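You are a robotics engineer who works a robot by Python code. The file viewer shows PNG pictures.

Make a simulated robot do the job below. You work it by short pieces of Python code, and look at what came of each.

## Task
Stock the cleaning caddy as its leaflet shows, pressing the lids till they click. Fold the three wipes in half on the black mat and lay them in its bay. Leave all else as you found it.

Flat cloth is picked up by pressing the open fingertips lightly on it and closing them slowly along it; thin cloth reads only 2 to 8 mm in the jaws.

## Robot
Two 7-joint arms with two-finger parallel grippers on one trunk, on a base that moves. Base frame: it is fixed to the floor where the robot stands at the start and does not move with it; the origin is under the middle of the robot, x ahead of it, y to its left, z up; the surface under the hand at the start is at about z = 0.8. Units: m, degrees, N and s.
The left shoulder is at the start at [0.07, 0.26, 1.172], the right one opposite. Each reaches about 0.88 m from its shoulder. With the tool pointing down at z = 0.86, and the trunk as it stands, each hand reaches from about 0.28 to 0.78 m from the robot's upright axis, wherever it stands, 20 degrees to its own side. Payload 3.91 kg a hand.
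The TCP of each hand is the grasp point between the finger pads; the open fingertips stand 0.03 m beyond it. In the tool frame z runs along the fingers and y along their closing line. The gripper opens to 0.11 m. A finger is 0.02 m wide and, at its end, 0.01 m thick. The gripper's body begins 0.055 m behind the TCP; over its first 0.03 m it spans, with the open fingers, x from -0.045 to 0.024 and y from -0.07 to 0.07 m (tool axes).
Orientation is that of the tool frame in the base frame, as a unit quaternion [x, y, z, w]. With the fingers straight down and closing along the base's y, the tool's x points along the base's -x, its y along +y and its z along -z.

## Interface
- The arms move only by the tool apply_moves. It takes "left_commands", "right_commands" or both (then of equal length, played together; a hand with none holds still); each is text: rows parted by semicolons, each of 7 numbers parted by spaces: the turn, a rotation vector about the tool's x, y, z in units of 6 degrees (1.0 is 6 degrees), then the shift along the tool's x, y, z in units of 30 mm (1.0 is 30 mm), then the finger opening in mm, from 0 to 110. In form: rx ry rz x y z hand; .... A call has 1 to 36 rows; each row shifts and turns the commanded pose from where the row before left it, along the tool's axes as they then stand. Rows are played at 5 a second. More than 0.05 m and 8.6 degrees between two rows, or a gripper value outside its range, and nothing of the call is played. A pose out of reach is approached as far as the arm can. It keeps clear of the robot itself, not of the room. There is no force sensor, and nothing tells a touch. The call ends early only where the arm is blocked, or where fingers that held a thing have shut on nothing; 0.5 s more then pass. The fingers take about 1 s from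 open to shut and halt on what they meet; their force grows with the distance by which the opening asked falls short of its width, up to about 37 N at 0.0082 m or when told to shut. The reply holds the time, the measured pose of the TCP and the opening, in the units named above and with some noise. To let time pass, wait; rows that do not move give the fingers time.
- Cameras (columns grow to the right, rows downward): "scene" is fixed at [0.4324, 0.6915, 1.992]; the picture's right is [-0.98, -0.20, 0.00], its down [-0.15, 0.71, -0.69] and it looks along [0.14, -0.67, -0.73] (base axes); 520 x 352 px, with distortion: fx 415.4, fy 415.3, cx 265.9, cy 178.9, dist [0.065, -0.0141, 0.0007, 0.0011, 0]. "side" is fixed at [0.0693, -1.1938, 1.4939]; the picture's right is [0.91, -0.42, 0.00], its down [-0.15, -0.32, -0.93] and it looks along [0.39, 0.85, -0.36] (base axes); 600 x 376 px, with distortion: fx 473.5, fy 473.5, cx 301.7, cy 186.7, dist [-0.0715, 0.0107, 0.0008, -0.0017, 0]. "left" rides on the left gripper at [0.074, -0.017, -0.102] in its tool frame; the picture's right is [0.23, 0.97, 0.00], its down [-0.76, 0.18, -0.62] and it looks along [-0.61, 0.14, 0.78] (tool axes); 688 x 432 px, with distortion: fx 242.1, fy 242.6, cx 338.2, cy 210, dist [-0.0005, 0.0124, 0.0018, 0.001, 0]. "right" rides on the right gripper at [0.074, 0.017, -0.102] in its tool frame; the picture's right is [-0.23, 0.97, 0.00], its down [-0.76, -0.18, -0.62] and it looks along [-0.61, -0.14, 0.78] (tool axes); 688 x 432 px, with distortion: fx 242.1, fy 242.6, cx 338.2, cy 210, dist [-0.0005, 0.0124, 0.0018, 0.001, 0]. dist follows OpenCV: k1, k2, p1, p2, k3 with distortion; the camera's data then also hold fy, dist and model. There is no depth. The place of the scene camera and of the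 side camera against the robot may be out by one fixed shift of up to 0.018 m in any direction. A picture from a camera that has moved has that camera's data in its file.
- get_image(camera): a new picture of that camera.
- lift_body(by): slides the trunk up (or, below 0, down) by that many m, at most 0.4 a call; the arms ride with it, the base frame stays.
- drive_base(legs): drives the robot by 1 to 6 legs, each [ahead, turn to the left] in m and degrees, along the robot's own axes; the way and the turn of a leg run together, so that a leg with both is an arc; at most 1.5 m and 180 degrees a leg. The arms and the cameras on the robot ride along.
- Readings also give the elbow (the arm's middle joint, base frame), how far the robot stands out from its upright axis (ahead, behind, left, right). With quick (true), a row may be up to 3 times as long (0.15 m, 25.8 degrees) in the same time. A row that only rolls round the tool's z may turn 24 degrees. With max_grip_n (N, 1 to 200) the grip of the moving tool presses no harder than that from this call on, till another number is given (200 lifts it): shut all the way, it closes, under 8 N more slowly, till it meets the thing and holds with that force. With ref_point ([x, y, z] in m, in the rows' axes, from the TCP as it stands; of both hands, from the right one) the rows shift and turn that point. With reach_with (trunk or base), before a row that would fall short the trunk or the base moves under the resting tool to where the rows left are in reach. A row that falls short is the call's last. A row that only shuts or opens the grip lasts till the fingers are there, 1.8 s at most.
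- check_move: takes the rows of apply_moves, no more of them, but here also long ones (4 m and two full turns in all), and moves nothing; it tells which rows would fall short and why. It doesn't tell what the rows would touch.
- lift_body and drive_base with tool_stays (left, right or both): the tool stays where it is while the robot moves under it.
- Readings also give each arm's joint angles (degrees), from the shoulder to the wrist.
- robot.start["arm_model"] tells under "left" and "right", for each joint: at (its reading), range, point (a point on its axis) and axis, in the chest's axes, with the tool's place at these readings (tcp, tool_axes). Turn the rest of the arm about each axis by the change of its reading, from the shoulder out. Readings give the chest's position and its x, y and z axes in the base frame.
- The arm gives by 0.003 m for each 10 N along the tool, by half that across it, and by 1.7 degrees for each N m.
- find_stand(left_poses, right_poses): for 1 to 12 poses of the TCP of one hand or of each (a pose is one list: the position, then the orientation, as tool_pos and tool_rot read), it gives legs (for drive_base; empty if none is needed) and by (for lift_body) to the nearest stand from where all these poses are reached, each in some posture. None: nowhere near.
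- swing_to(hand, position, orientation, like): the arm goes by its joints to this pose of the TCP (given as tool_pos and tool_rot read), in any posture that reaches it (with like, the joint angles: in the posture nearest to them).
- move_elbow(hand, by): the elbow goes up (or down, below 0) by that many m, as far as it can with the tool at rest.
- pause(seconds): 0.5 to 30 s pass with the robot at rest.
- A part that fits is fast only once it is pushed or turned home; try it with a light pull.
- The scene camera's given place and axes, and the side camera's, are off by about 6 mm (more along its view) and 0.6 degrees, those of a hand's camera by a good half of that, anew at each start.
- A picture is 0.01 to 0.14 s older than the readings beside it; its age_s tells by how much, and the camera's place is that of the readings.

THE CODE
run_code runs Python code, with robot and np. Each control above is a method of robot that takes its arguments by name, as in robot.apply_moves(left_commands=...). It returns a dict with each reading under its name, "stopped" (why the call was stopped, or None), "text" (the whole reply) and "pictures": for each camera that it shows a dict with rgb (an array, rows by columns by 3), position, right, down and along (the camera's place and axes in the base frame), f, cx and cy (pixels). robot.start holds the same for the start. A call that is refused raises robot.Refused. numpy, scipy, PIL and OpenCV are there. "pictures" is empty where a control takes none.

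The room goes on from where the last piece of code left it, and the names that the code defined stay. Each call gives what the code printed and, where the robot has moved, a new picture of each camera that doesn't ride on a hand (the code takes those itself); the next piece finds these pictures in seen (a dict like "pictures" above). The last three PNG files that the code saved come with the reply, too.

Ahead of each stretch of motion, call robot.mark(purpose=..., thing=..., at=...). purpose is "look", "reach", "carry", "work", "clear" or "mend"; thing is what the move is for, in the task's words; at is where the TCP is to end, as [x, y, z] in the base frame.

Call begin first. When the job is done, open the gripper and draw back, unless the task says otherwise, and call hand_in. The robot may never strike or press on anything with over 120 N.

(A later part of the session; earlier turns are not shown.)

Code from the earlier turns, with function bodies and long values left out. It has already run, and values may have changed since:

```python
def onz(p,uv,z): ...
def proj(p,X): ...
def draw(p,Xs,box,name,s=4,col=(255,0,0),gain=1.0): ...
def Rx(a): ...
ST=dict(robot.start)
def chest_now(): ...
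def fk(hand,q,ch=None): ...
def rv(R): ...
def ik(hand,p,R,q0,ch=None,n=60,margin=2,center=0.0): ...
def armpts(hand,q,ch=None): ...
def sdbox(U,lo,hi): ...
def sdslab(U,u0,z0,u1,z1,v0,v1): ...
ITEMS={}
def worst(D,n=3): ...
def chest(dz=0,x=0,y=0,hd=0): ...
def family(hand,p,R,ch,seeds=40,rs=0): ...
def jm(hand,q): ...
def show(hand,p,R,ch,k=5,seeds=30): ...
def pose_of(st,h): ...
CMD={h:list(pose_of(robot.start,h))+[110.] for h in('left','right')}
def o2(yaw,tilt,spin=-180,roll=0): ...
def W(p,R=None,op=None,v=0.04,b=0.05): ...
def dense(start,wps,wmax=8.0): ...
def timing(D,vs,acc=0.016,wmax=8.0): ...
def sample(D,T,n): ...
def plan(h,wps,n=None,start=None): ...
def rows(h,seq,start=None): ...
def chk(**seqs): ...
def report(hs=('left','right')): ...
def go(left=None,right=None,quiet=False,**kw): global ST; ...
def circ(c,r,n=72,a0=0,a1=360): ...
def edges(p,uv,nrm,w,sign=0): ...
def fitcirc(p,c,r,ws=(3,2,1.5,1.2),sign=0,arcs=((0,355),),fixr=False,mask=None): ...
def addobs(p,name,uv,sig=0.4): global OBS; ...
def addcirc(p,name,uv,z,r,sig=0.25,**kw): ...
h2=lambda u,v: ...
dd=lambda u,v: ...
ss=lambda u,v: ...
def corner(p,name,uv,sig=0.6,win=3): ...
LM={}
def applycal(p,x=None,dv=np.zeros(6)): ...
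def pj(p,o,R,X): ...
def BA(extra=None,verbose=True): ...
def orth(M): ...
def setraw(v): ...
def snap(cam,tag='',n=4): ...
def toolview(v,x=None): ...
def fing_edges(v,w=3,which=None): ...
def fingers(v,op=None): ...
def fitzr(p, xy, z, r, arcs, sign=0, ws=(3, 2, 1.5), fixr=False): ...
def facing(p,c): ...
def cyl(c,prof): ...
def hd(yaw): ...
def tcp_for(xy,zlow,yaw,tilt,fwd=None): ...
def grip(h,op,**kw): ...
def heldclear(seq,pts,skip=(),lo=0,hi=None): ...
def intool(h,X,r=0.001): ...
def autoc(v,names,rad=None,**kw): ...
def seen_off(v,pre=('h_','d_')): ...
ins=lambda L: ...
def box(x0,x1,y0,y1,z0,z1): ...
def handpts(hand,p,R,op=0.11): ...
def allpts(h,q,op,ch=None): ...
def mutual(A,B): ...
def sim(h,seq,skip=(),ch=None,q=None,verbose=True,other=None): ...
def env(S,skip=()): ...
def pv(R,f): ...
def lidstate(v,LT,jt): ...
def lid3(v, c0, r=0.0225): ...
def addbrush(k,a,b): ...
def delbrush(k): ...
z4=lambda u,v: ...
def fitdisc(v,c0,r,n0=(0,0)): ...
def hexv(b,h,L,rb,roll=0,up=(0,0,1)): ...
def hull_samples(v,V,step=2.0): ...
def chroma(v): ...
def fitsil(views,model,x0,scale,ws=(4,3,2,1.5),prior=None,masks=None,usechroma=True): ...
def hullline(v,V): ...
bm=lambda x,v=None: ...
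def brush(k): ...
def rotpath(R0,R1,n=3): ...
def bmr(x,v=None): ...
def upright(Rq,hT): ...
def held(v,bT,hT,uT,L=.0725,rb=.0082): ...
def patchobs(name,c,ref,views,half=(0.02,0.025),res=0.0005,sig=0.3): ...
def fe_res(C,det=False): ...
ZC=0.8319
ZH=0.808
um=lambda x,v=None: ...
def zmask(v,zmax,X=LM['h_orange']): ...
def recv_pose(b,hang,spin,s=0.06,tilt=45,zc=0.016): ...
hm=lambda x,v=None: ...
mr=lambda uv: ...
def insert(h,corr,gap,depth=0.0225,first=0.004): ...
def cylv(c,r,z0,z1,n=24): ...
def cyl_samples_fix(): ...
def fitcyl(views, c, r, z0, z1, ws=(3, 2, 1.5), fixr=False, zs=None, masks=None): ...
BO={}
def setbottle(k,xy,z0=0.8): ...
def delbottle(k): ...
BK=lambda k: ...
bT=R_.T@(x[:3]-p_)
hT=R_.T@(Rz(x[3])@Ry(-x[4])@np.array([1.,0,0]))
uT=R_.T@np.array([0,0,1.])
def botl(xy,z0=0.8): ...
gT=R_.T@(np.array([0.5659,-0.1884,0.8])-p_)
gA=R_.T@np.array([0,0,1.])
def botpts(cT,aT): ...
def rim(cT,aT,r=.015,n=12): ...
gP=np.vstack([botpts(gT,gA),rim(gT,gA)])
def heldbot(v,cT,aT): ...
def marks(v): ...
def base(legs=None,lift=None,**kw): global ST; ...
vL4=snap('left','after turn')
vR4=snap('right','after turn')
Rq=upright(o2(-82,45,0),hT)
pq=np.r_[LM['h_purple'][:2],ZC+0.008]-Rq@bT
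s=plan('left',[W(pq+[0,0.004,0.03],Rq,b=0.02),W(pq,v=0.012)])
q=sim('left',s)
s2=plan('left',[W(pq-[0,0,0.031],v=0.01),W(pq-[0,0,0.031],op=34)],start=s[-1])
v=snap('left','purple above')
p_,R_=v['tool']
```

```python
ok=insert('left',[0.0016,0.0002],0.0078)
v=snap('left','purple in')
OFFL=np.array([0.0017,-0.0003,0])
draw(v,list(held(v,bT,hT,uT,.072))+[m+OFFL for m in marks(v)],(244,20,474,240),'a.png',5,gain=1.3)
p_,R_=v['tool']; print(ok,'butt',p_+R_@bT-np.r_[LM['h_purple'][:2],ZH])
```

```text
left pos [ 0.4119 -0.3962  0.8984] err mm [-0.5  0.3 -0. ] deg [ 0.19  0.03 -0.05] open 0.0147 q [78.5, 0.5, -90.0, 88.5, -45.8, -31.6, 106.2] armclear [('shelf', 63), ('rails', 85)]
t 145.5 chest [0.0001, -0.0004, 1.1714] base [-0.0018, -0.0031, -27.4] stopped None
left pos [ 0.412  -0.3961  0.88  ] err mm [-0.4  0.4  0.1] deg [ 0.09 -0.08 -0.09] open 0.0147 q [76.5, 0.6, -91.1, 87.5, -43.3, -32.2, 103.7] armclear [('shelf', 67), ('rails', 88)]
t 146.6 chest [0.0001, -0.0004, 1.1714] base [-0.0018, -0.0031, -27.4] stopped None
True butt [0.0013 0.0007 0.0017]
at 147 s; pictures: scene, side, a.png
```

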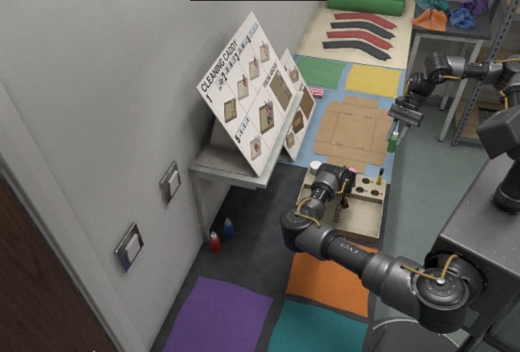

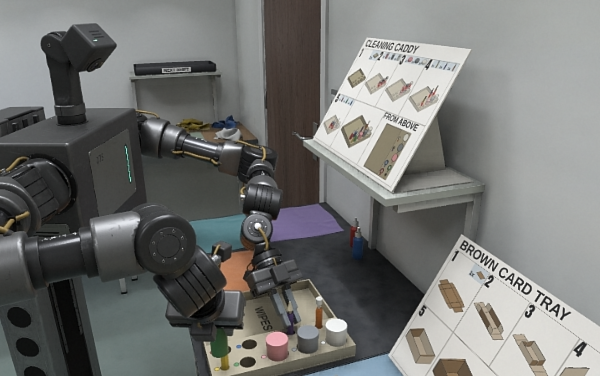

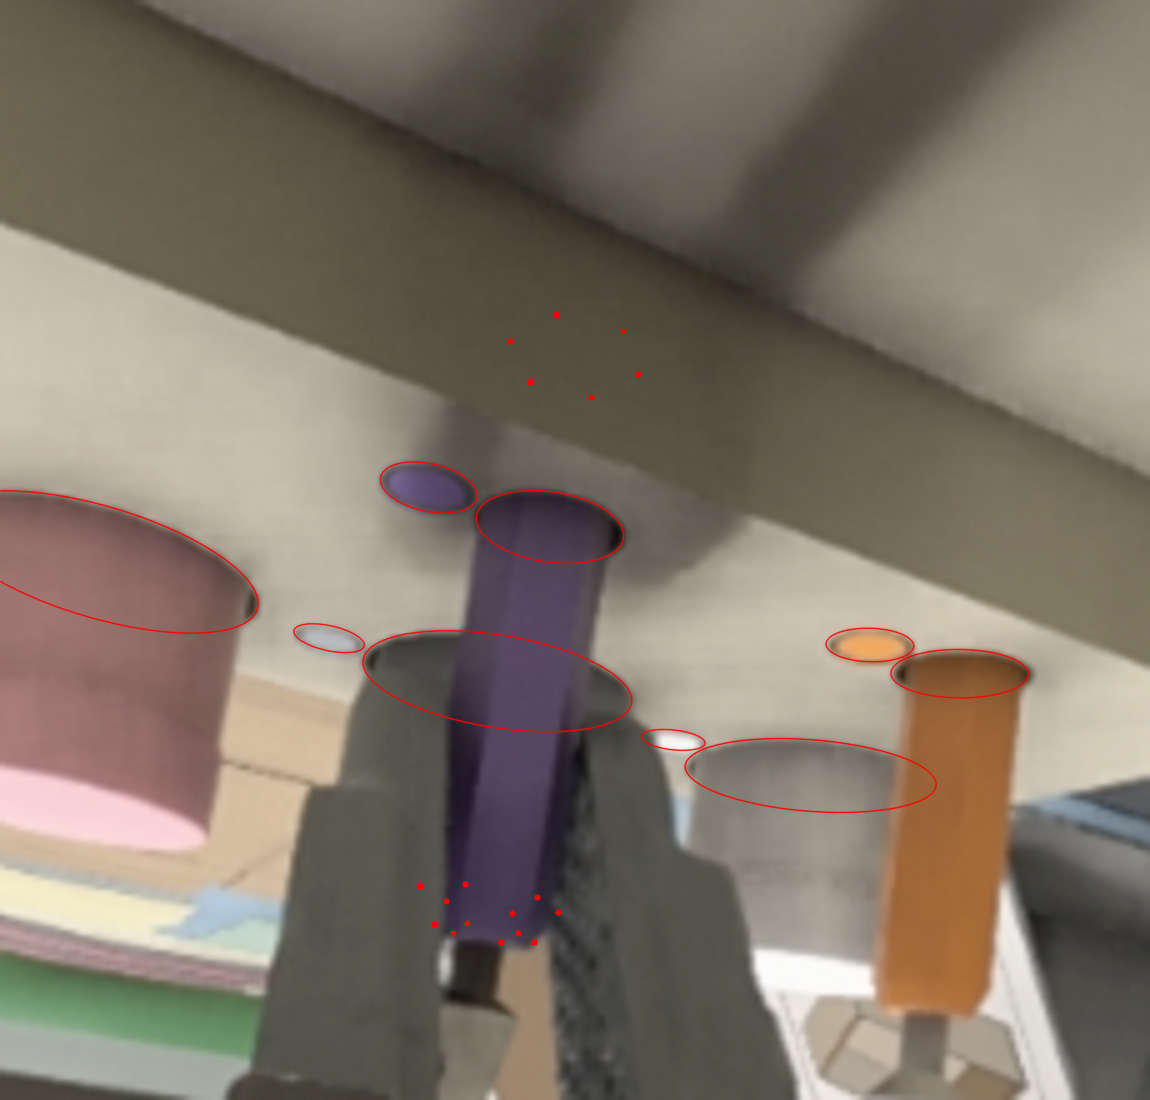

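```python
ITEMS['purple']=(*LM['h_purple'][:2],.009,0.912)
pL,RL,_=CMD['left']
rxy=BO['red'][0][:2]+OFFL[:2]*0.5; bxy=BO['blue'][0][:2]+OFFL[:2]*0.5
yr,tr=-35,40; Rr=o2(yr,tr); gr=tcp_for(rxy,0.836,yr,tr); pre=gr-0.04*Rr[:,2]
back=pL-0.055*RL[:,2]+[0,0.01,0]
for mid in ([0.47,-0.24,0.96],[0.52,-0.22,0.95]):
    mid=np.array(mid); m2=np.array([0.62,-0.07,0.935])
    seqL=plan('left',[W(back,op=36,v=0.025,b=0.02),W((back+mid)/2,o2(-76,45,-345)),W(mid,o2(-68,44,-300)),W((mid+m2)/2,o2(-58,42,-250)),W(m2,o2(-45,40,-200),op=46),W(pre-0.03*hd(yr)+[0,0,0.015],Rr,op=48),W(pre,Rr,v=0.02)],start=[pL,RL,36])
    qL=sim('left',seqL)
Rq=upright(o2(88,36),gA); OFFR=np.array([-0.0003,-0.0003,0]); pq=np.r_[LM['h_green'][:2],ZC+0.008]+OFFR-Rq@gT
seqR=plan('right',[W(pq+[0.003,-0.025,0.075],Rq,b=0.03),W(pq+[0,0,0.03],Rq,v=0.025,b=0.015),W(pq,v=0.012)])
qR=sim('right',seqR,other=qL); heldclear(seqR,gP)
chk(left=seqL,right=seqR)
```

```text
left 25 rows; q [  93.   43. -109.   92.  -41.  -24.  -55.] ikerr 0.0002 jm 23 other 190 arm [('shelf', 54), ('rails', 66), ('leaflet', 77)] hand [('purple', 7), ('redC', 16), ('red', 18), ('redT', 21)]
left 25 rows; q [  94.   42. -112.   92.  -40.  -23.  -54.] ikerr 0.0002 jm 25 other 190 arm [('shelf', 40), ('leaflet', 63), ('rails', 66)] hand [('purple', 7), ('redC', 16), ('red', 18), ('redT', 21)]
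right 9 rows; q [  99.   50. -114.   98.  -56.   36. -152.] ikerr 0.0002 jm 19 other 404 arm [('yellow', 99), ('pinkjar', 132), ('caddy', 156)] hand [('yellow', 22), ('pinkjar', 32), ('caddy', 44), ('table', 76)]
held [('caddy', 8), ('yellow', 22), ('pinkjar', 25), ('table', 39)]
left every row is in reach
right every row is in reach
at 147 s; pictures: scene, side
```

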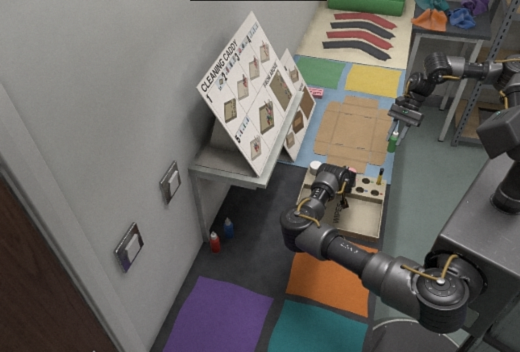

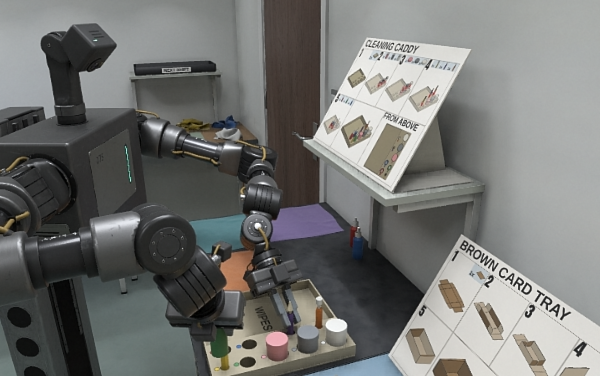

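```python
mid=np.array([0.47,-0.24,0.96])
seqL=plan('left',[W(back,op=36,v=0.025,b=0.02),W((back+mid)/2,o2(-76,45,-345)),W(mid,o2(-68,44,-300)),W((mid+m2)/2,o2(-58,42,-250)),W(m2,o2(-45,40,-200),op=46),W(pre-0.03*hd(yr)+[0,0,0.015],Rr,op=48),W(pre,Rr,v=0.02)],start=[pL,RL,36])
robot.mark(purpose='clear',thing='purple brush',at=back.tolist())
grip('left',36,quiet=True)
go(left=seqL[:4],quiet=True)
robot.mark(purpose='reach',thing='red bottle',at=gr.tolist())
go(left=seqL[4:16],quiet=True)
robot.mark(purpose='carry',thing='green bottle',at=(pq-[0,0,0.031]).tolist())
go(left=seqL[16:],right=seqR)
vl=snap('left','red pre'); vr=snap('right','green above')
draw(vl,botl(rxy)+botl(bxy),(144,20,544,300),'a.png',3,gain=1.4)
draw(vr,heldbot(vr,gT,gA)+marks(vr),(194,40,494,260),'b.png',4,gain=1.2)
p_,R_=vr['tool']; print('bottom',p_+R_@gT-np.r_[LM['h_green'][:2],ZC],'axis',R_@gA)
```

```text
left pos [ 0.7501 -0.0457  0.8958] err mm [-0.   0.8 -0.3] deg [ 0.04  0.11 -0.07] open 0.0479 q [93.9, 42.6, -111.1, 92.0, -40.0, -23.2, -54.5] armclear [('rails', 69), ('shelf', 81)]
right pos [ 0.2961 -0.467   0.9057] err mm [ 0.  -0.3 -0.3] deg [-0.02 -0.09 -0.26] open 0.0287 q [98.9, 50.2, -113.3, 98.5, -57.0, 36.1, -152.0] armclear [('yellow', 99), ('pinkjar', 132)]
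t 153.8 chest [0.0002, 0.0002, 1.1711] base [-0.0018, -0.0031, -27.4] stopped None
bottom [-0.0001 -0.0007  0.0077] axis [-0.0019  0.0016  1.    ]
at 154 s; pictures: scene, side, a.png, b.png
```

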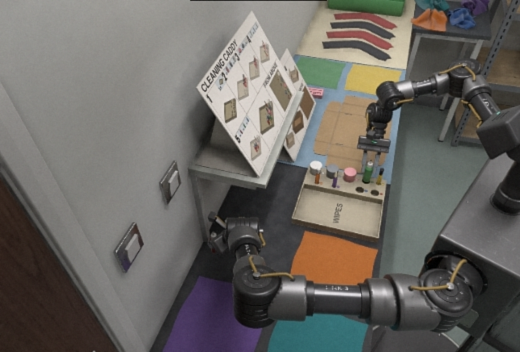

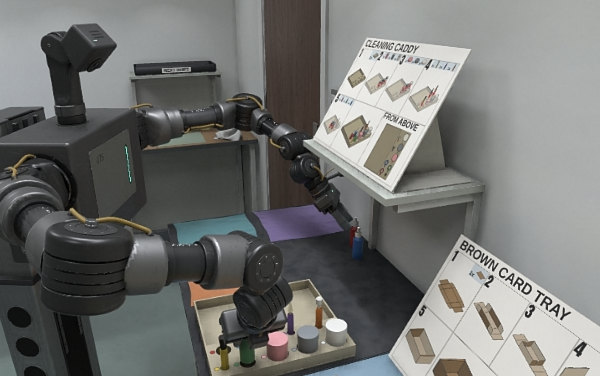

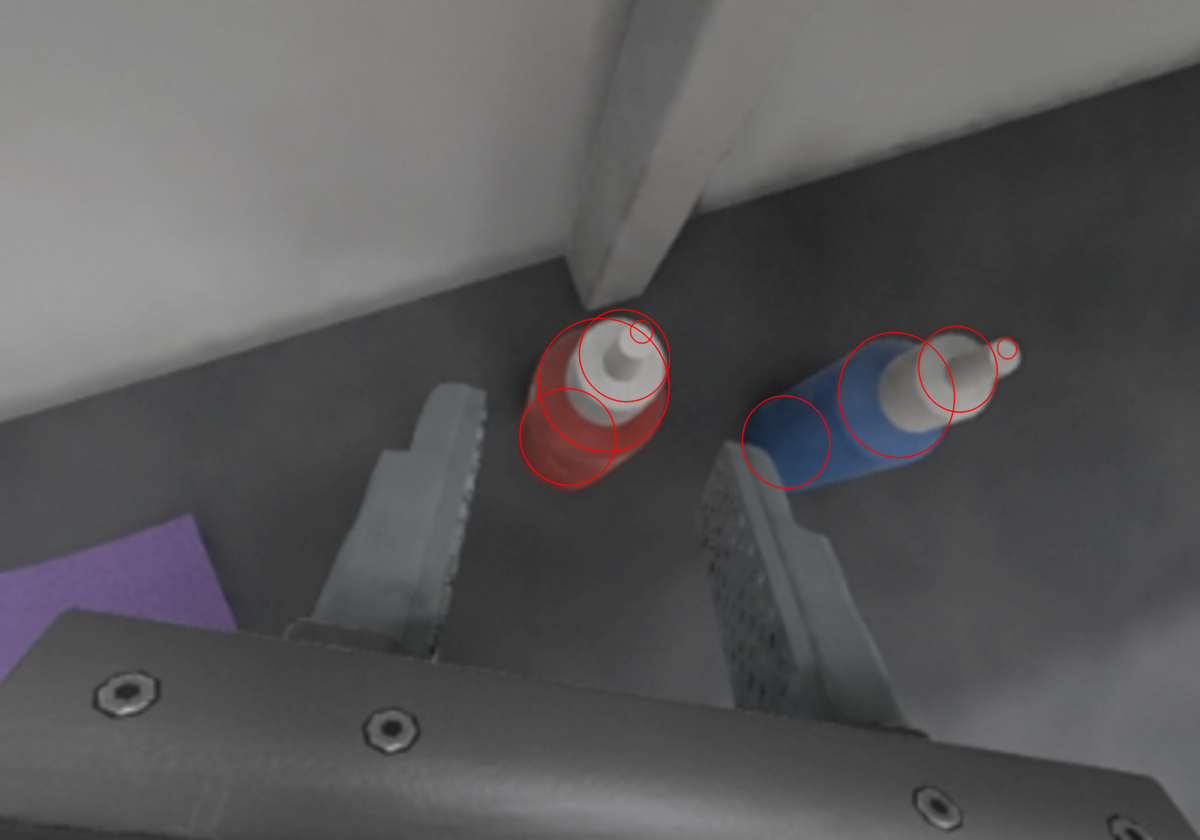

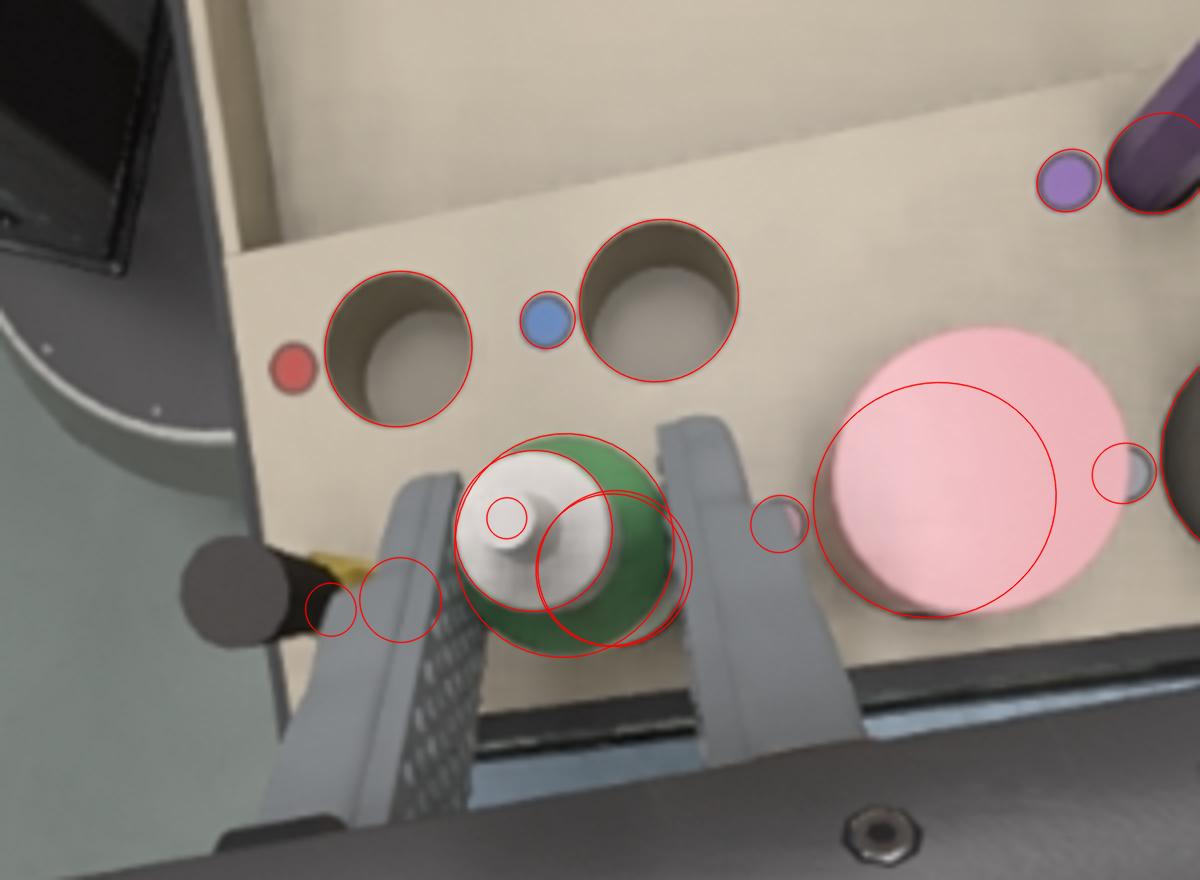

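```python
autoc(vr,['h_blue','h_red','d_blue','d_purple']); off=seen_off(vr); print(off)
for z in (0.905,0.91,0.915): print(onz(vr,np.array([252.6,187.5]),z))
for nm,xy in (('red',rxy),('blue',bxy)):
    print(nm,xy,[np.round(x,4) if i<3 else len(x) for i,x in enumerate(fitcirc(vl,np.r_[xy,0.884],0.009,ws=(4,3,2,1.5),sign=-1))],fitcyl([vl],xy,.015,0.806,0.855))
```

```text
green above right h_blue [ 0.3173 -0.4071  0.8316] r 0.0160 e 0.08 71
green above right h_red [ 0.2627 -0.4019  0.8316] r 0.0160 e 0.06 71
green above right d_blue [ 0.2945 -0.4047  0.8316] r 0.0057 e 0.08 71
green above right d_purple [ 0.3969 -0.4065  0.8317] r 0.0057 e 0.06 71
offs [[-0.3, -0.3], [-0.1, -0.2], [-0.4, -0.3], [-0.4, -0.2]]
[-0.0003 -0.0003  0.    ]
[ 0.2512 -0.4531  0.905 ]
[ 0.2537 -0.4539  0.91  ]
[ 0.2561 -0.4546  0.915 ]
red [ 0.7807 -0.0679] [array([ 0.7795, -0.0664,  0.884 ]), np.float64(0.0089), np.float64(0.0957), 69] (array([ 0.7795, -0.0667,  0.015 ]), 0.18, 29)
blue [ 0.7507 -0.1327] [array([ 0.7495, -0.1313,  0.884 ]), np.float64(0.0089), np.float64(0.1331), 59] (array([ 0.7496, -0.1314,  0.015 ]), 0.15, 29)
at 154 s; pictures: none, as the robot has not moved
```

```python
rxy=np.array([0.7795,-0.0665]); bxy=np.array([0.7495,-0.1313])
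gr=tcp_for(rxy,0.836,yr,tr)
sl=plan('left',[W(gr+[0,-0.0005,0.0002],Rr,44,v=0.013)]); sim('left',sl,skip=BK('red'))
p=CMD['right'][0]+[-0.0002,0.0004,0]; gap=0.0077
sr=plan('right',[W(p+[0,0,-gap+0.004],v=0.005,b=0.001),W(p+[0,0,-gap-0.004],v=0.004)])
go(left=sl,right=sr)
e=ST['right_tool_pos'][2]-CMD['right'][0][2]
if e<0.0013:
    go(right=plan('right',[W(p+[0,0,-gap-0.0228],v=0.008)]))
vr=snap('right','green in'); vl=snap('left','red at')
draw(vl,botl(rxy),(244,60,444,260),'a.png',4,gain=1.4)
draw(vr,heldbot(vr,gT,gA)+marks(vr),(194,40,494,260),'b.png',4,gain=1.2)
p_,R_=vr['tool']; print('bottom',p_+R_@gT-np.r_[LM['h_green'][:2],ZH],'axis',R_@gA)
```

```text
left 4 rows; q [  90.   39. -112.   84.  -35.  -21.  -58.] ikerr 0.0002 jm 35 other 404 arm [('rails', 70), ('redT', 80), ('shelf', 83)] hand [('blue', 23), ('wall', 26), ('blueC', 28), ('legs', 33)]
left pos [ 0.7697 -0.0603  0.8659] err mm [-0.3  0.   0.3] deg [ 0.08  0.25 -0.05] open 0.0437 q [90.0, 39.0, -111.3, 83.9, -35.8, -21.1, -58.0] armclear [('rails', 76), ('redT', 81)]
right pos [ 0.2953 -0.467   0.8942] err mm [-0.6 -0.7 -0.1] deg [ 0.   -0.11 -0.18] open 0.0287 q [97.6, 50.0, -113.5, 98.1, -56.2, 35.3, -152.5] armclear [('yellow', 91), ('pinkjar', 123)]
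t 155.1 chest [0.0001, -0.0003, 1.1711] base [-0.0018, -0.0031, -27.4] stopped None
right pos [ 0.296  -0.4669  0.8752] err mm [ 0.1 -0.6 -0.3] deg [ 0.   -0.11 -0.18] open 0.0287 q [95.3, 49.4, -113.9, 96.7, -54.8, 34.3, -153.6] armclear [('yellow', 79), ('pinkjar', 107)]
t 156.1 chest [0.0002, -0.0003, 1.1711] base [-0.0018, -0.0031, -27.4] stopped None
bottom [-0.0002 -0.0006  0.0011] axis [-0.0015  0.0014  1.    ]
at 156 s; pictures: scene, side, a.png, b.png
```

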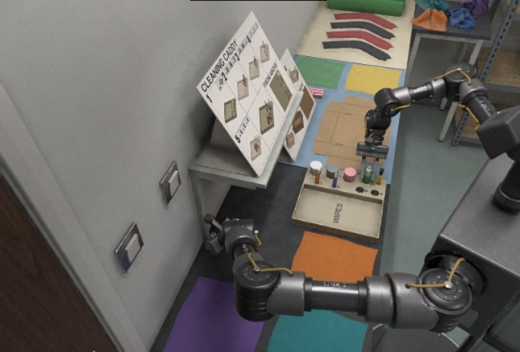

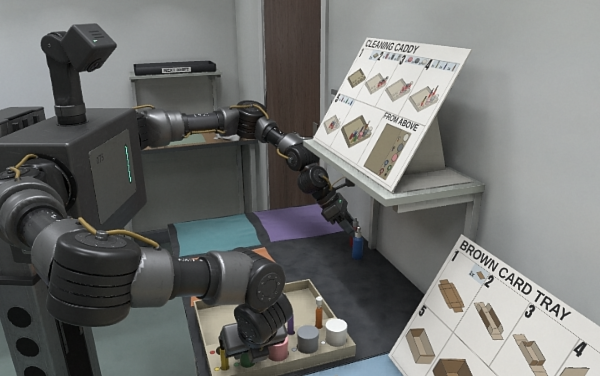

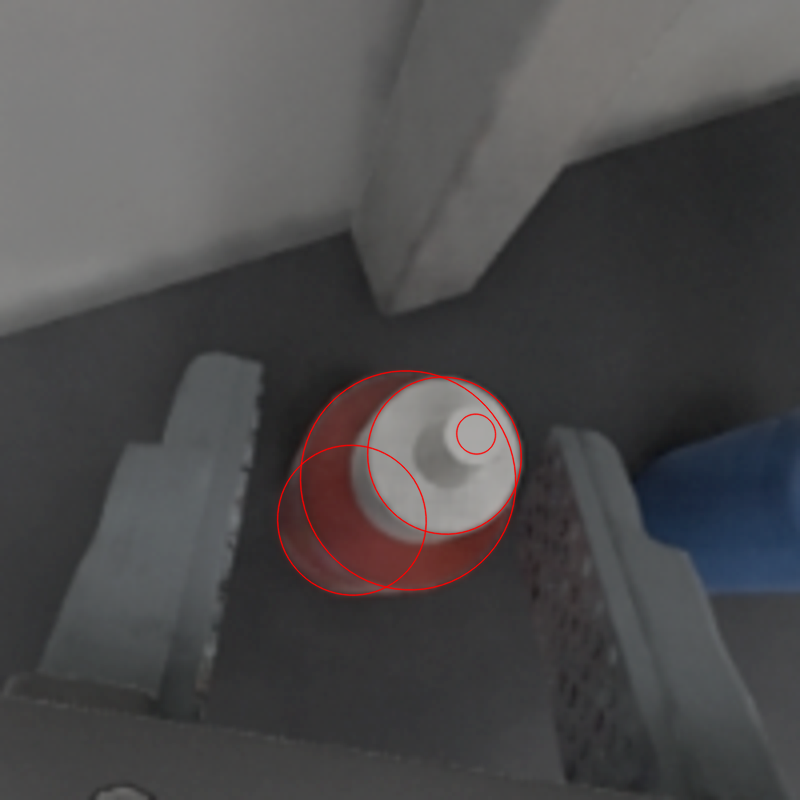

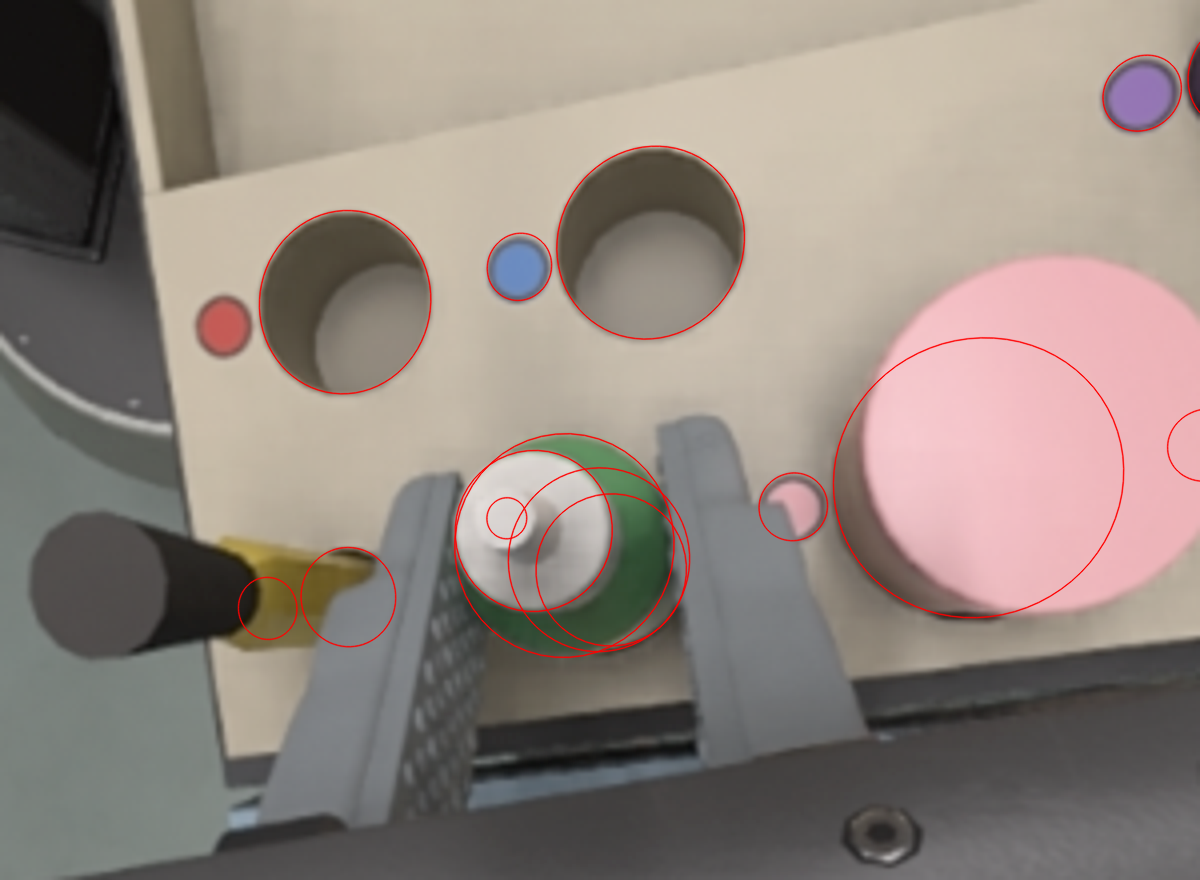

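```python
robot.mark(purpose='reach',thing='red bottle (and let go of the green bottle)',at=gr.tolist())
go(left=[(CMD['left'][0],CMD['left'][1],0)],right=[(CMD['right'][0],CMD['right'][1],36)],max_grip_n=13)
setbottle('green',LM['h_green'],ZH)
vl=snap('left','red held'); vr=snap('right','green released')
c=fitcirc(vl,np.r_[rxy,0.884],0.009,sign=-1); c2=fitcyl([vl],rxy,.015,0.806,0.84); print(c[:3],c2)
draw(vl,botl(c[0]),(244,60,444,260),'a.png',4,gain=1.4)
draw(vr,botl(LM['h_green'],ZH),(194,40,494,260),'b.png',3,gain=1.2)
```

```text
left pos [ 0.7698 -0.0602  0.8659] err mm [-0.2  0.1  0.3] deg [ 0.14 -0.03 -0.12] open 0.0287 q [89.9, 38.9, -111.3, 84.0, -35.8, -21.5, -58.1] armclear [('rails', 75), ('redT', 81)]
right pos [ 0.2951 -0.4672  0.8752] err mm [-0.8 -0.9 -0.3] deg [ 0.   -0.11 -0.18] open 0.0357 q [95.3, 49.5, -114.0, 96.8, -54.8, 34.3, -153.7] armclear [('yellow', 78), ('pinkjar', 107)]
t 157.9 chest [0.0001, -0.0001, 1.1711] base [-0.0018, -0.0031, -27.4] stopped None
(array([ 0.7793, -0.0672,  0.884 ]), np.float64(0.00887993181300666), 0.10062672216855735) (array([ 0.7791, -0.0689,  0.015 ]), 0.23, 28)
at 158 s; pictures: scene, side, a.png, b.png
```

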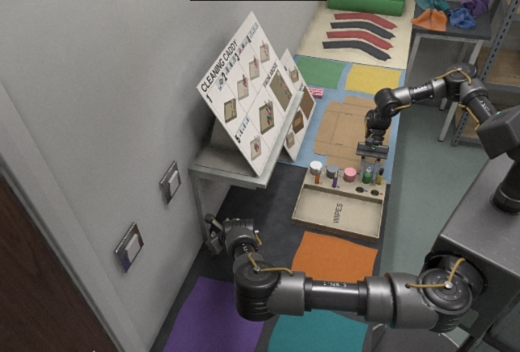

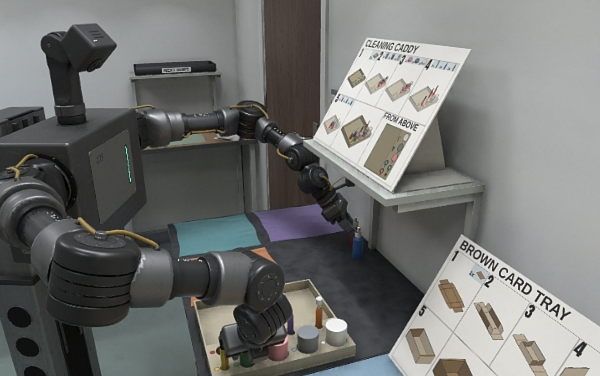

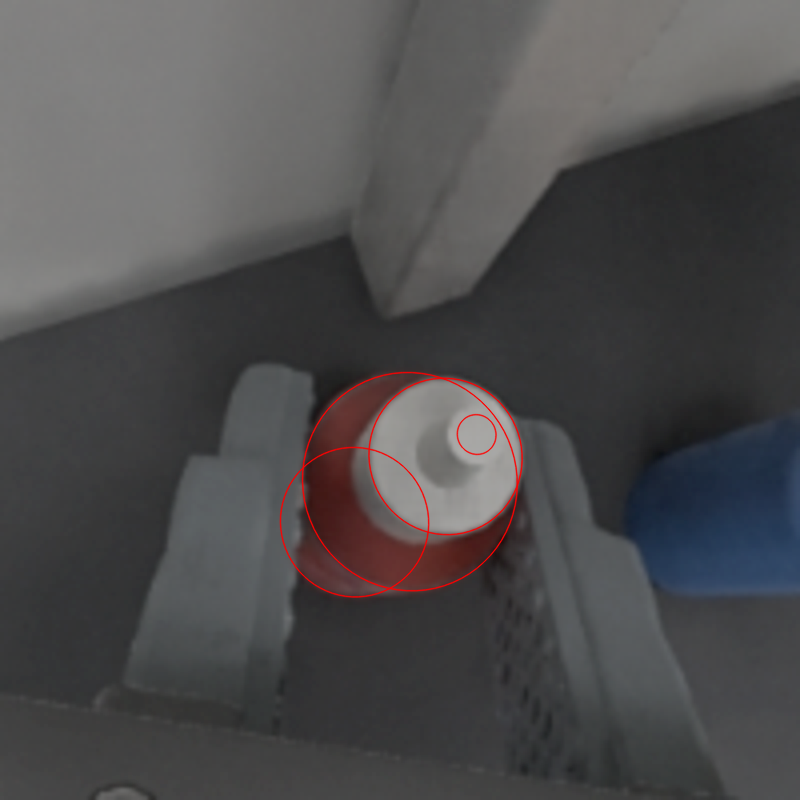

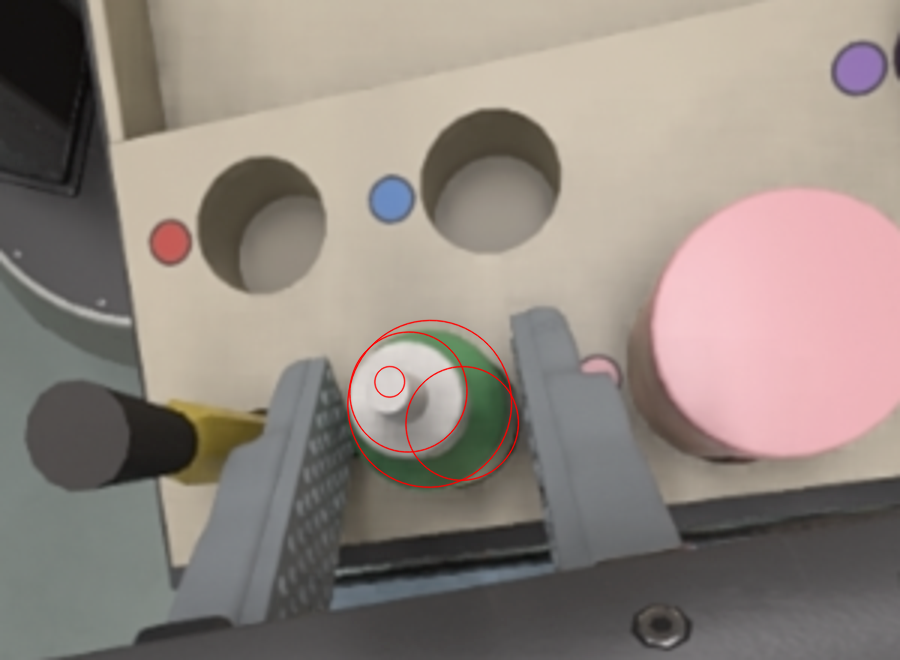

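```python
p_,R_=vl['tool']; rT=R_.T@(np.r_[c[0][:2],0.8]-p_); rA=R_.T@np.array([0,0,1.]); print(rT,rA)
rP=np.vstack([botpts(rT,rA),rim(rT,rA)]); delbottle('red')
pR,RR,_=CMD['right']; pL,RL,_=CMD['left']
seqR=plan('right',[W(pR-0.055*RR[:,2]+[0,-0.0,0.0],v=0.015,b=0.02),W([0.275,-0.56,0.99],o2(70,34))])
qR=sim('right',seqR)
for yp in (-85,-90,-95):
    Rq=upright(o2(yp,40),rA); pq=np.r_[LM['h_red'][:2],ZC+0.008]+OFFL-Rq@rT
    seqL=plan('left',[W(pL+[-0.004,0.003,0.02],v=0.015,b=0.012),W([0.66,-0.04,0.925],o2(-42,40),b=0.08),W([0.42,-0.2,0.955],o2(-72,40),b=0.1),W(pq+[0.005,0.02,0.035],Rq,b=0.025),W(pq+[0,0,0.012],v=0.02,b=0.008),W(pq,v=0.012)])
    q=sim('left',seqL,other=qR); heldclear(seqL,rP,lo=2)
    sim('left',plan('left',[W(pq-[0,0,0.031],v=0.01),W(pq-[0,0,0.031],op=38)],start=[pq,Rq,30]),q=q,other=qR)
```

```text
[-0.0333  0.0005  0.0581] [ 0.6423 -0.0026 -0.7665]
right 8 rows; q [ 111.   60. -113.   94.  -67.   40. -147.] ikerr 0.0002 jm 15 other 404 arm [('greenT', 87), ('yellow', 87), ('greenC', 93)] hand [('green', 2), ('yellow', 6), ('greenC', 7), ('greenT', 12)]
left 20 rows; q [  94.  -17. -105.   99.  -49.  -31.  -39.] ikerr 0.0001 jm 6 other 132 arm [('rails', 63), ('shelf', 70), ('leaflet', 91)] hand [('rails', 26), ('yellow', 27), ('legs', 28), ('green', 36)]
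held [('caddy', 8), ('baywall', 27), ('yellow', 28), ('green', 33)]
left 4 rows; q [  91.  -17. -109.   97.  -46.  -33.  -42.] ikerr 0.0001 jm 6 other 130 arm [('shelf', 102), ('baywall', 109), ('yellow', 116)] hand [('caddy', 14), ('yellow', 26), ('green', 28), ('greenC', 34)]
left 20 rows; q [  93.  -15. -105.   99.  -46.  -29.  -47.] ikerr 0.0001 jm 8 other 132 arm [('rails', 63), ('shelf', 68), ('leaflet', 89)] hand [('rails', 26), ('yellow', 27), ('legs', 28), ('green', 36)]
held [('caddy', 8), ('baywall', 27), ('yellow', 29), ('green', 33)]
left 4 rows; q [  90.  -15. -108.   97.  -43.  -31.  -50.] ikerr 0.0001 jm 8 other 129 arm [('shelf', 93), ('baywall', 110), ('leaflet', 113)] hand [('caddy', 14), ('green', 26), ('yellow', 27), ('greenC', 32)]
left 20 rows; q [  92.  -13. -104.   98.  -44.  -26.  -54.] ikerr 0.0001 jm 10 other 132 arm [('rails', 63), ('shelf', 64), ('leaflet', 86)] hand [('rails', 26), ('yellow', 28), ('legs', 28), ('green', 36)]
held [('caddy', 8), ('baywall', 28), ('yellow', 28), ('green', 33)]
left 4 rows; q [  89.  -13. -107.   96.  -40.  -28.  -58.] ikerr 0.0001 jm 10 other 128 arm [('shelf', 86), ('leaflet', 106), ('baywall', 111)] hand [('caddy', 14), ('green', 23), ('yellow', 28), ('greenC', 29)]
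at 158 s; pictures: none, as the robot has not moved
```

```python
chk(left=seqL,right=seqR)
robot.mark(purpose='carry',thing='red bottle',at=(pq-[0,0,0.031]).tolist())
go(left=seqL,right=seqR)
vl=snap('left','red above'); vr=snap('right','red above')
draw(vl,heldbot(vl,rT,rA)+[m+OFFL for m in marks(vl)],(164,20,494,260),'a.png',4,gain=1.2)
draw(vr,[x-OFFL for x in heldbot(vl,rT,rA)]+marks(vr),(194,0,494,200),'b.png',4,gain=1.2)
p_,R_=vl['tool']; print('bottom',p_+R_@rT-np.r_[LM['h_red'][:2],ZC],'axis',R_@rA)
```

```text
left every row is in reach
right every row is in reach
left pos [ 0.2655 -0.3899  0.9058] err mm [-0.3  0.3  0. ] deg [-0.08 -0.08  0.09] open 0.0287 q [92.7, -12.9, -104.8, 98.3, -43.2, -26.0, -53.9] armclear [('shelf', 86), ('leaflet', 106)]
right pos [ 0.2747 -0.5605  0.9898] err mm [-0.3 -0.5 -0.2] deg [ 0.04 -0.09  0.22] open 0.0357 q [111.6, 59.8, -114.2, 94.0, -65.8, 40.4, -147.0] armclear [('yellow', 214), ('greenT', 225)]
t 162.4 chest [0.0001, -0.0003, 1.1707] base [-0.0018, -0.0031, -27.4] stopped None
bottom [0.0014 0.     0.008 ] axis [-0.0009 -0.0001  1.    ]
at 162 s; pictures: scene, side, a.png, b.png
```

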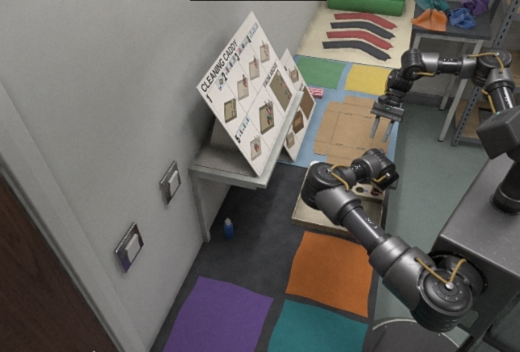

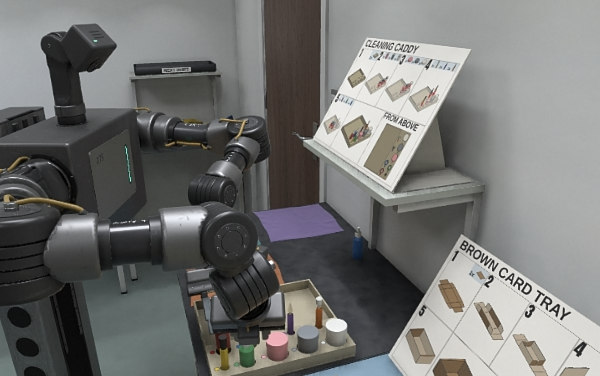

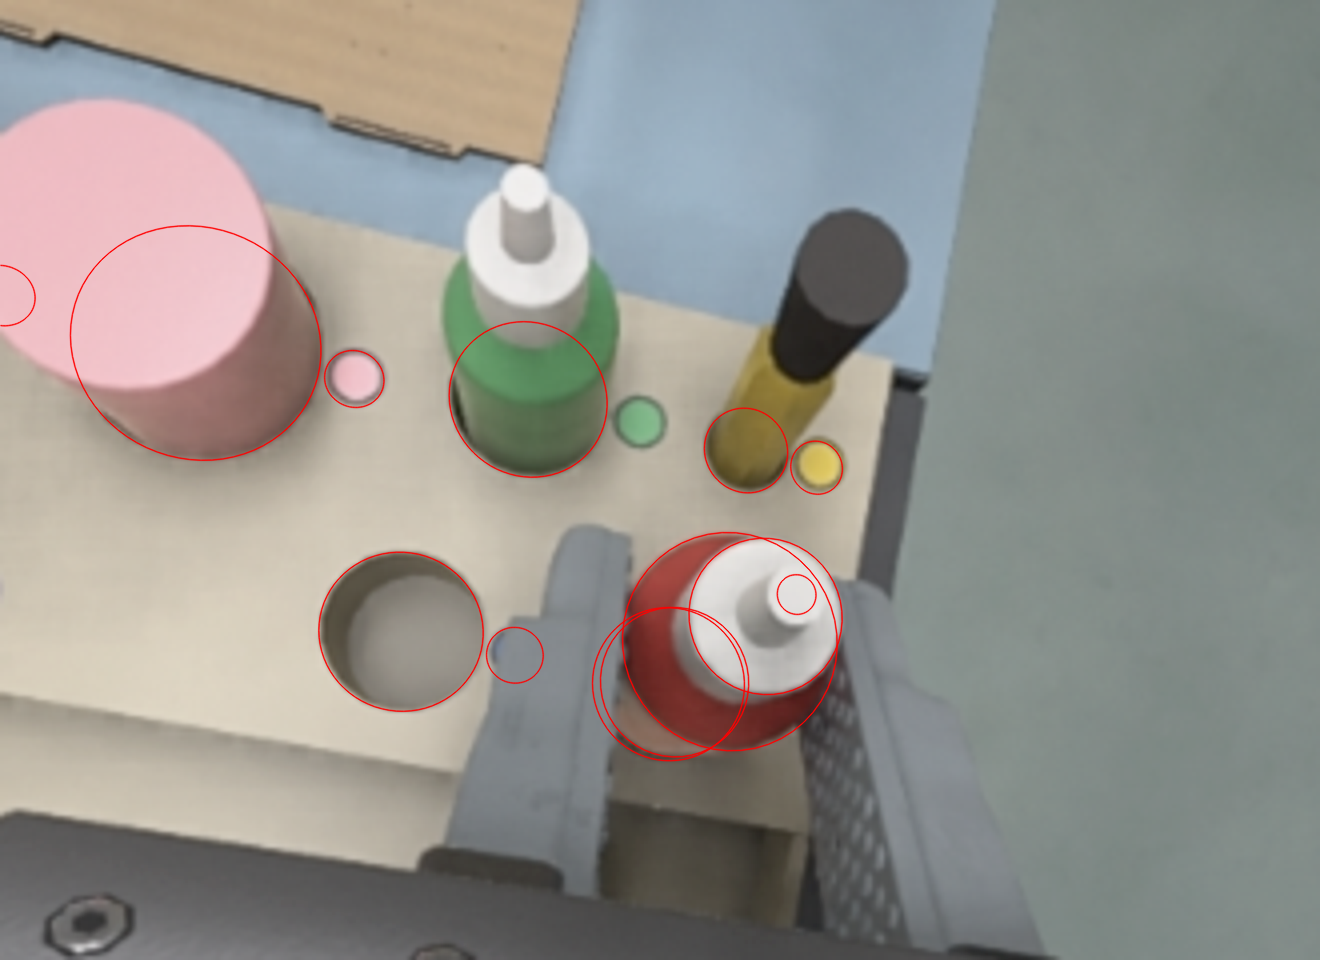

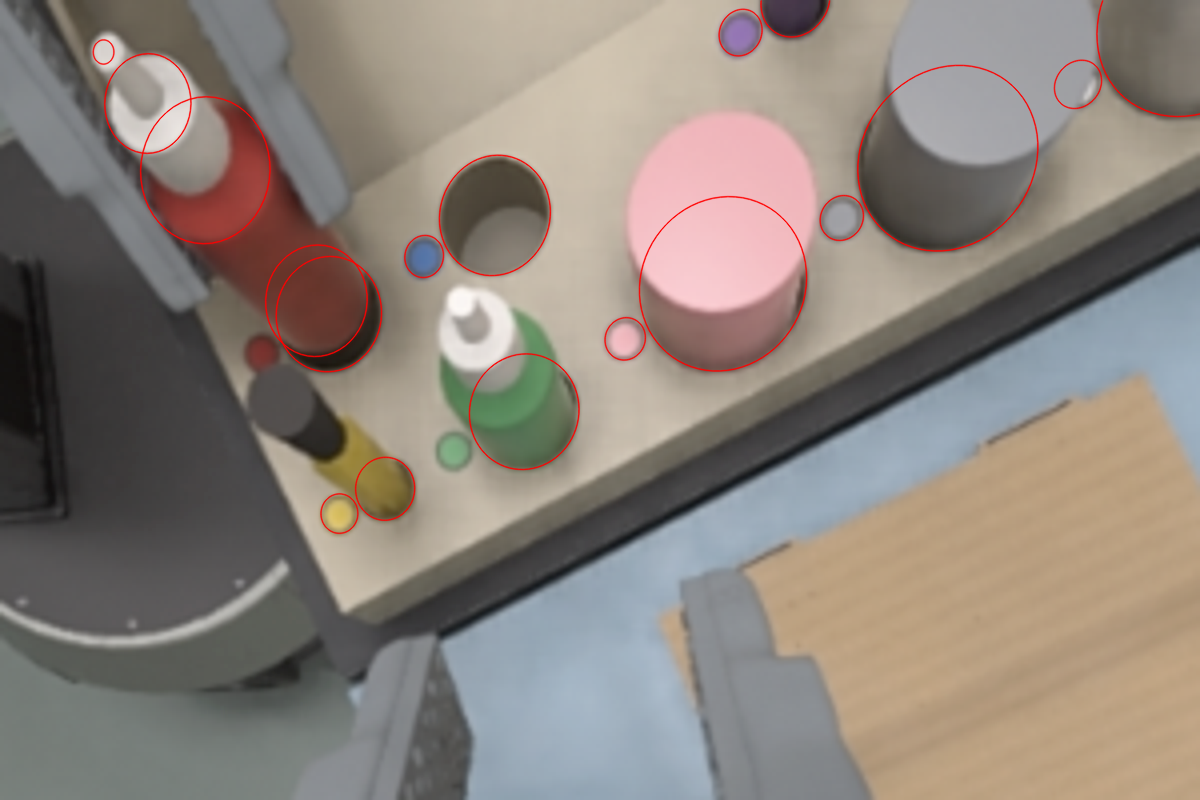

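```python
_=[addcirc(vl,n,proj(vl,LM[n]+OFFL),LM[n][2],r,sign=1) for n,r in(('h_blue',.016),('d_pink',.0057),('d_yellow',.0057))]; off=seen_off(vl)
corr=(off-(p_+R_@rT-np.r_[LM['h_red'][:2],ZC]))[:2]; print(corr)
ok=insert('left',corr,0.008,depth=0.0228)
vl=snap('left','red in'); vr=snap('right','red in')
draw(vr,[x-OFFL for x in heldbot(vl,rT,rA)]+marks(vr),(194,0,494,200),'b.png',3,gain=1.2)
p_,R_=vl['tool']; print(ok,'bottom',p_+R_@rT-np.r_[LM['h_red'][:2],ZH],'axis',R_@rA)
```

```text
red above left h_blue [ 0.3189 -0.4072  0.8316] r 0.0161 e 0.08 71
red above left d_pink [ 0.3327 -0.457   0.8317] r 0.0059 e 0.10 71
red above left d_yellow [ 0.2362 -0.4521  0.8316] r 0.0060 e 0.08 69
offs [[1.3, -0.4], [1.4, -0.8], [1.1, -1.1]]
[-0.0002 -0.0008]
left pos [ 0.2654 -0.3909  0.8935] err mm [-0.2  0.1 -0.3] deg [-0.   -0.01  0.06] open 0.0287 q [91.3, -13.0, -105.9, 97.5, -42.0, -26.7, -55.3] armclear [('shelf', 86), ('leaflet', 107)]
t 163.5 chest [0.0, -0.0005, 1.1707] base [-0.0018, -0.0031, -27.4] stopped None
left pos [ 0.2656 -0.3908  0.8751] err mm [-0.   0.2  0.1] deg [-0.08 -0.08  0.09] open 0.0287 q [89.1, -13.1, -107.6, 96.3, -40.1, -27.7, -57.4] armclear [('shelf', 87), ('leaflet', 110)]
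t 164.6 chest [0.0, -0.0004, 1.1707] base [-0.0018, -0.0031, -27.4] stopped None
True bottom [ 0.0015 -0.0009  0.0012] axis [-0.0009 -0.0002  1.    ]
at 165 s; pictures: scene, side, b.png
```

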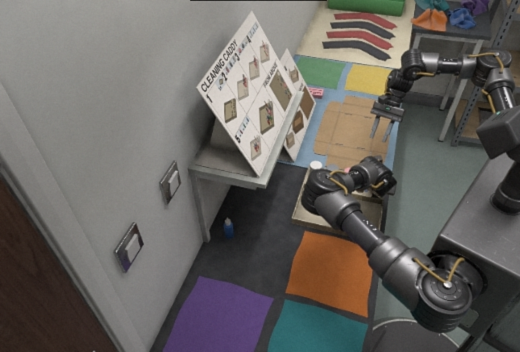

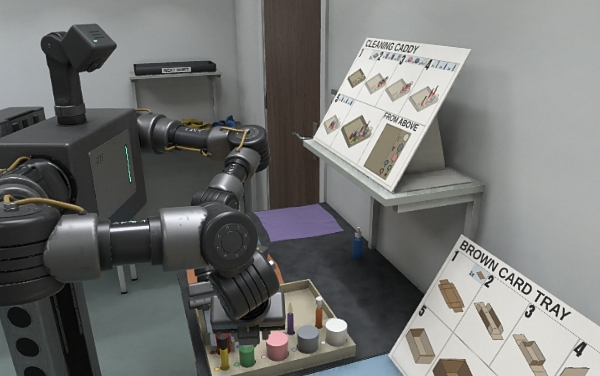

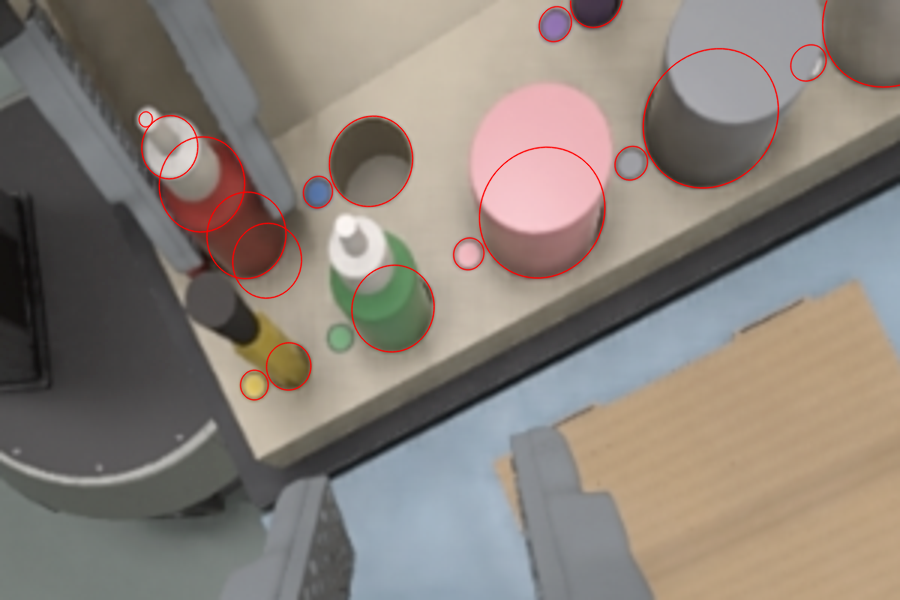

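```python
setbottle('red',LM['h_red']+[0.0014,-0.0006,0],ZH); setbottle('blue',bxy)
pL,RL,_=CMD['left']
for yb,tb in ((-35,42),(-45,42),(-45,45),(-25,44)):
    Rb=o2(yb,tb); gb=tcp_for(bxy,0.836,yb,tb); pre=gb-0.04*Rb[:,2]
    seqL=plan('left',[W(pL-0.06*RL[:,2],op=40,v=0.02,b=0.025),W([0.44,-0.19,0.94],o2(-72,41),op=46,b=0.1),W(pre-0.05*hd(yb)+[0,0,0.015],Rb,op=48,b=0.03),W(pre,Rb,v=0.02)],start=[pL,RL,40])
    print(yb,tb); q=sim('left',seqL); sim('left',plan('left',[W(gb,op=44,v=.013),W(gb+[-0.004,0.003,0.02])],start=seqL[-1]),q=q,skip=BK('blue'))
```

```text
-35 42
left 19 rows; q [  94.   35. -111.   94.  -42.  -30.  -46.] ikerr 0.0001 jm 11 other 137 arm [('rails', 28), ('shelf', 32), ('leaflet', 55)] hand [('red', 5), ('redC', 10), ('redT', 15), ('blueC', 17)]
left 5 rows; q [  92.   32. -112.   88.  -39.  -27.  -49.] ikerr 0.0002 jm 35 other 404 arm [('rails', 22), ('shelf', 26), ('leaflet', 53)] hand [('legs', 34), ('table', 44), ('wall', 53), ('rails', 64)]
-45 42
left 19 rows; q [  92.   39. -110.   93.  -36.  -23.  -61.] ikerr 0.0002 jm 11 other 137 arm [('rails', 46), ('shelf', 58), ('leaflet', 81)] hand [('red', 5), ('redC', 10), ('redT', 15), ('blueC', 17)]
left 5 rows; q [  91.   36. -110.   87.  -34.  -21.  -63.] ikerr 0.0001 jm 37 other 404 arm [('rails', 43), ('shelf', 49), ('leaflet', 72)] hand [('legs', 32), ('table', 44), ('wall', 50), ('rails', 64)]
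-45 45
left 19 rows; q [  90.   40. -109.   95.  -32.  -26.  -63.] ikerr 0.0002 jm 11 other 137 arm [('rails', 57), ('shelf', 61), ('leaflet', 83)] hand [('red', 5), ('redC', 10), ('redT', 15), ('blueC', 19)]
left 5 rows; q [  89.   37. -109.   89.  -31.  -24.  -65.] ikerr 0.0001 jm 38 other 404 arm [('rails', 56), ('shelf', 62), ('leaflet', 86)] hand [('legs', 33), ('table', 44), ('wall', 50), ('rails', 67)]
-25 44
left 19 rows; q [  95.   30. -114.   94.  -48.  -37.  -30.] ikerr 0.0001 jm 11 other 137 arm [('rails', 0), ('shelf', 3), ('leaflet', 30)] hand [('red', 5), ('redC', 10), ('redT', 15), ('blueC', 18)]
left 5 rows; q [  94.   28. -115.   88.  -44.  -34.  -34.] ikerr 0.0001 jm 32 other 404 arm [('rails', -3), ('shelf', 8), ('leaflet', 34)] hand [('legs', 38), ('table', 44), ('wall', 57), ('rails', 66)]
at 165 s; pictures: none, as the robot has not moved
```

```python
yb,tb=-45,45
Rb=o2(yb,tb); gb=tcp_for(bxy,0.836,yb,tb); pre=gb-0.04*Rb[:,2]
seqL=plan('left',[W(pL-0.06*RL[:,2],op=40,v=0.02,b=0.025),W([0.44,-0.19,0.94],o2(-72,41),op=46,b=0.1),W(pre-0.05*hd(yb)+[0,0,0.015],Rb,op=48,b=0.03),W(pre,Rb,v=0.02)],start=[pL,RL,40])
robot.mark(purpose='clear',thing='red bottle',at=(pL-0.06*RL[:,2]).tolist())
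grip('left',40,quiet=True)
go(left=seqL[:3],quiet=True)
robot.mark(purpose='reach',thing='blue bottle',at=gb.tolist())
go(left=seqL[3:])
vl=snap('left','blue pre')
draw(vl,botl(bxy),(144,20,544,300),'a.png',3,gain=1.4)
c=fitcirc(vl,np.r_[bxy,0.884],0.009,ws=(4,3,2,1.5),sign=-1); print(c[:3],fitcyl([vl],bxy,.015,0.806,0.855))
```

```text
left pos [ 0.7197 -0.101   0.8925] err mm [ 0.2  0.3 -0.1] deg [-0.02  0.05 -0.1 ] open 0.0486 q [90.8, 40.5, -109.6, 94.9, -31.8, -25.7, -63.1] armclear [('rails', 57), ('shelf', 73)]
t 170.0 chest [0.0001, -0.0002, 1.1699] base [-0.0018, -0.0031, -27.4] stopped None
(array([ 0.7497, -0.1314,  0.884 ]), np.float64(0.008921465036593308), 0.1339341437477792) (array([ 0.7498, -0.1313,  0.015 ]), 0.21, 29)
at 170 s; pictures: scene, side, a.png
```

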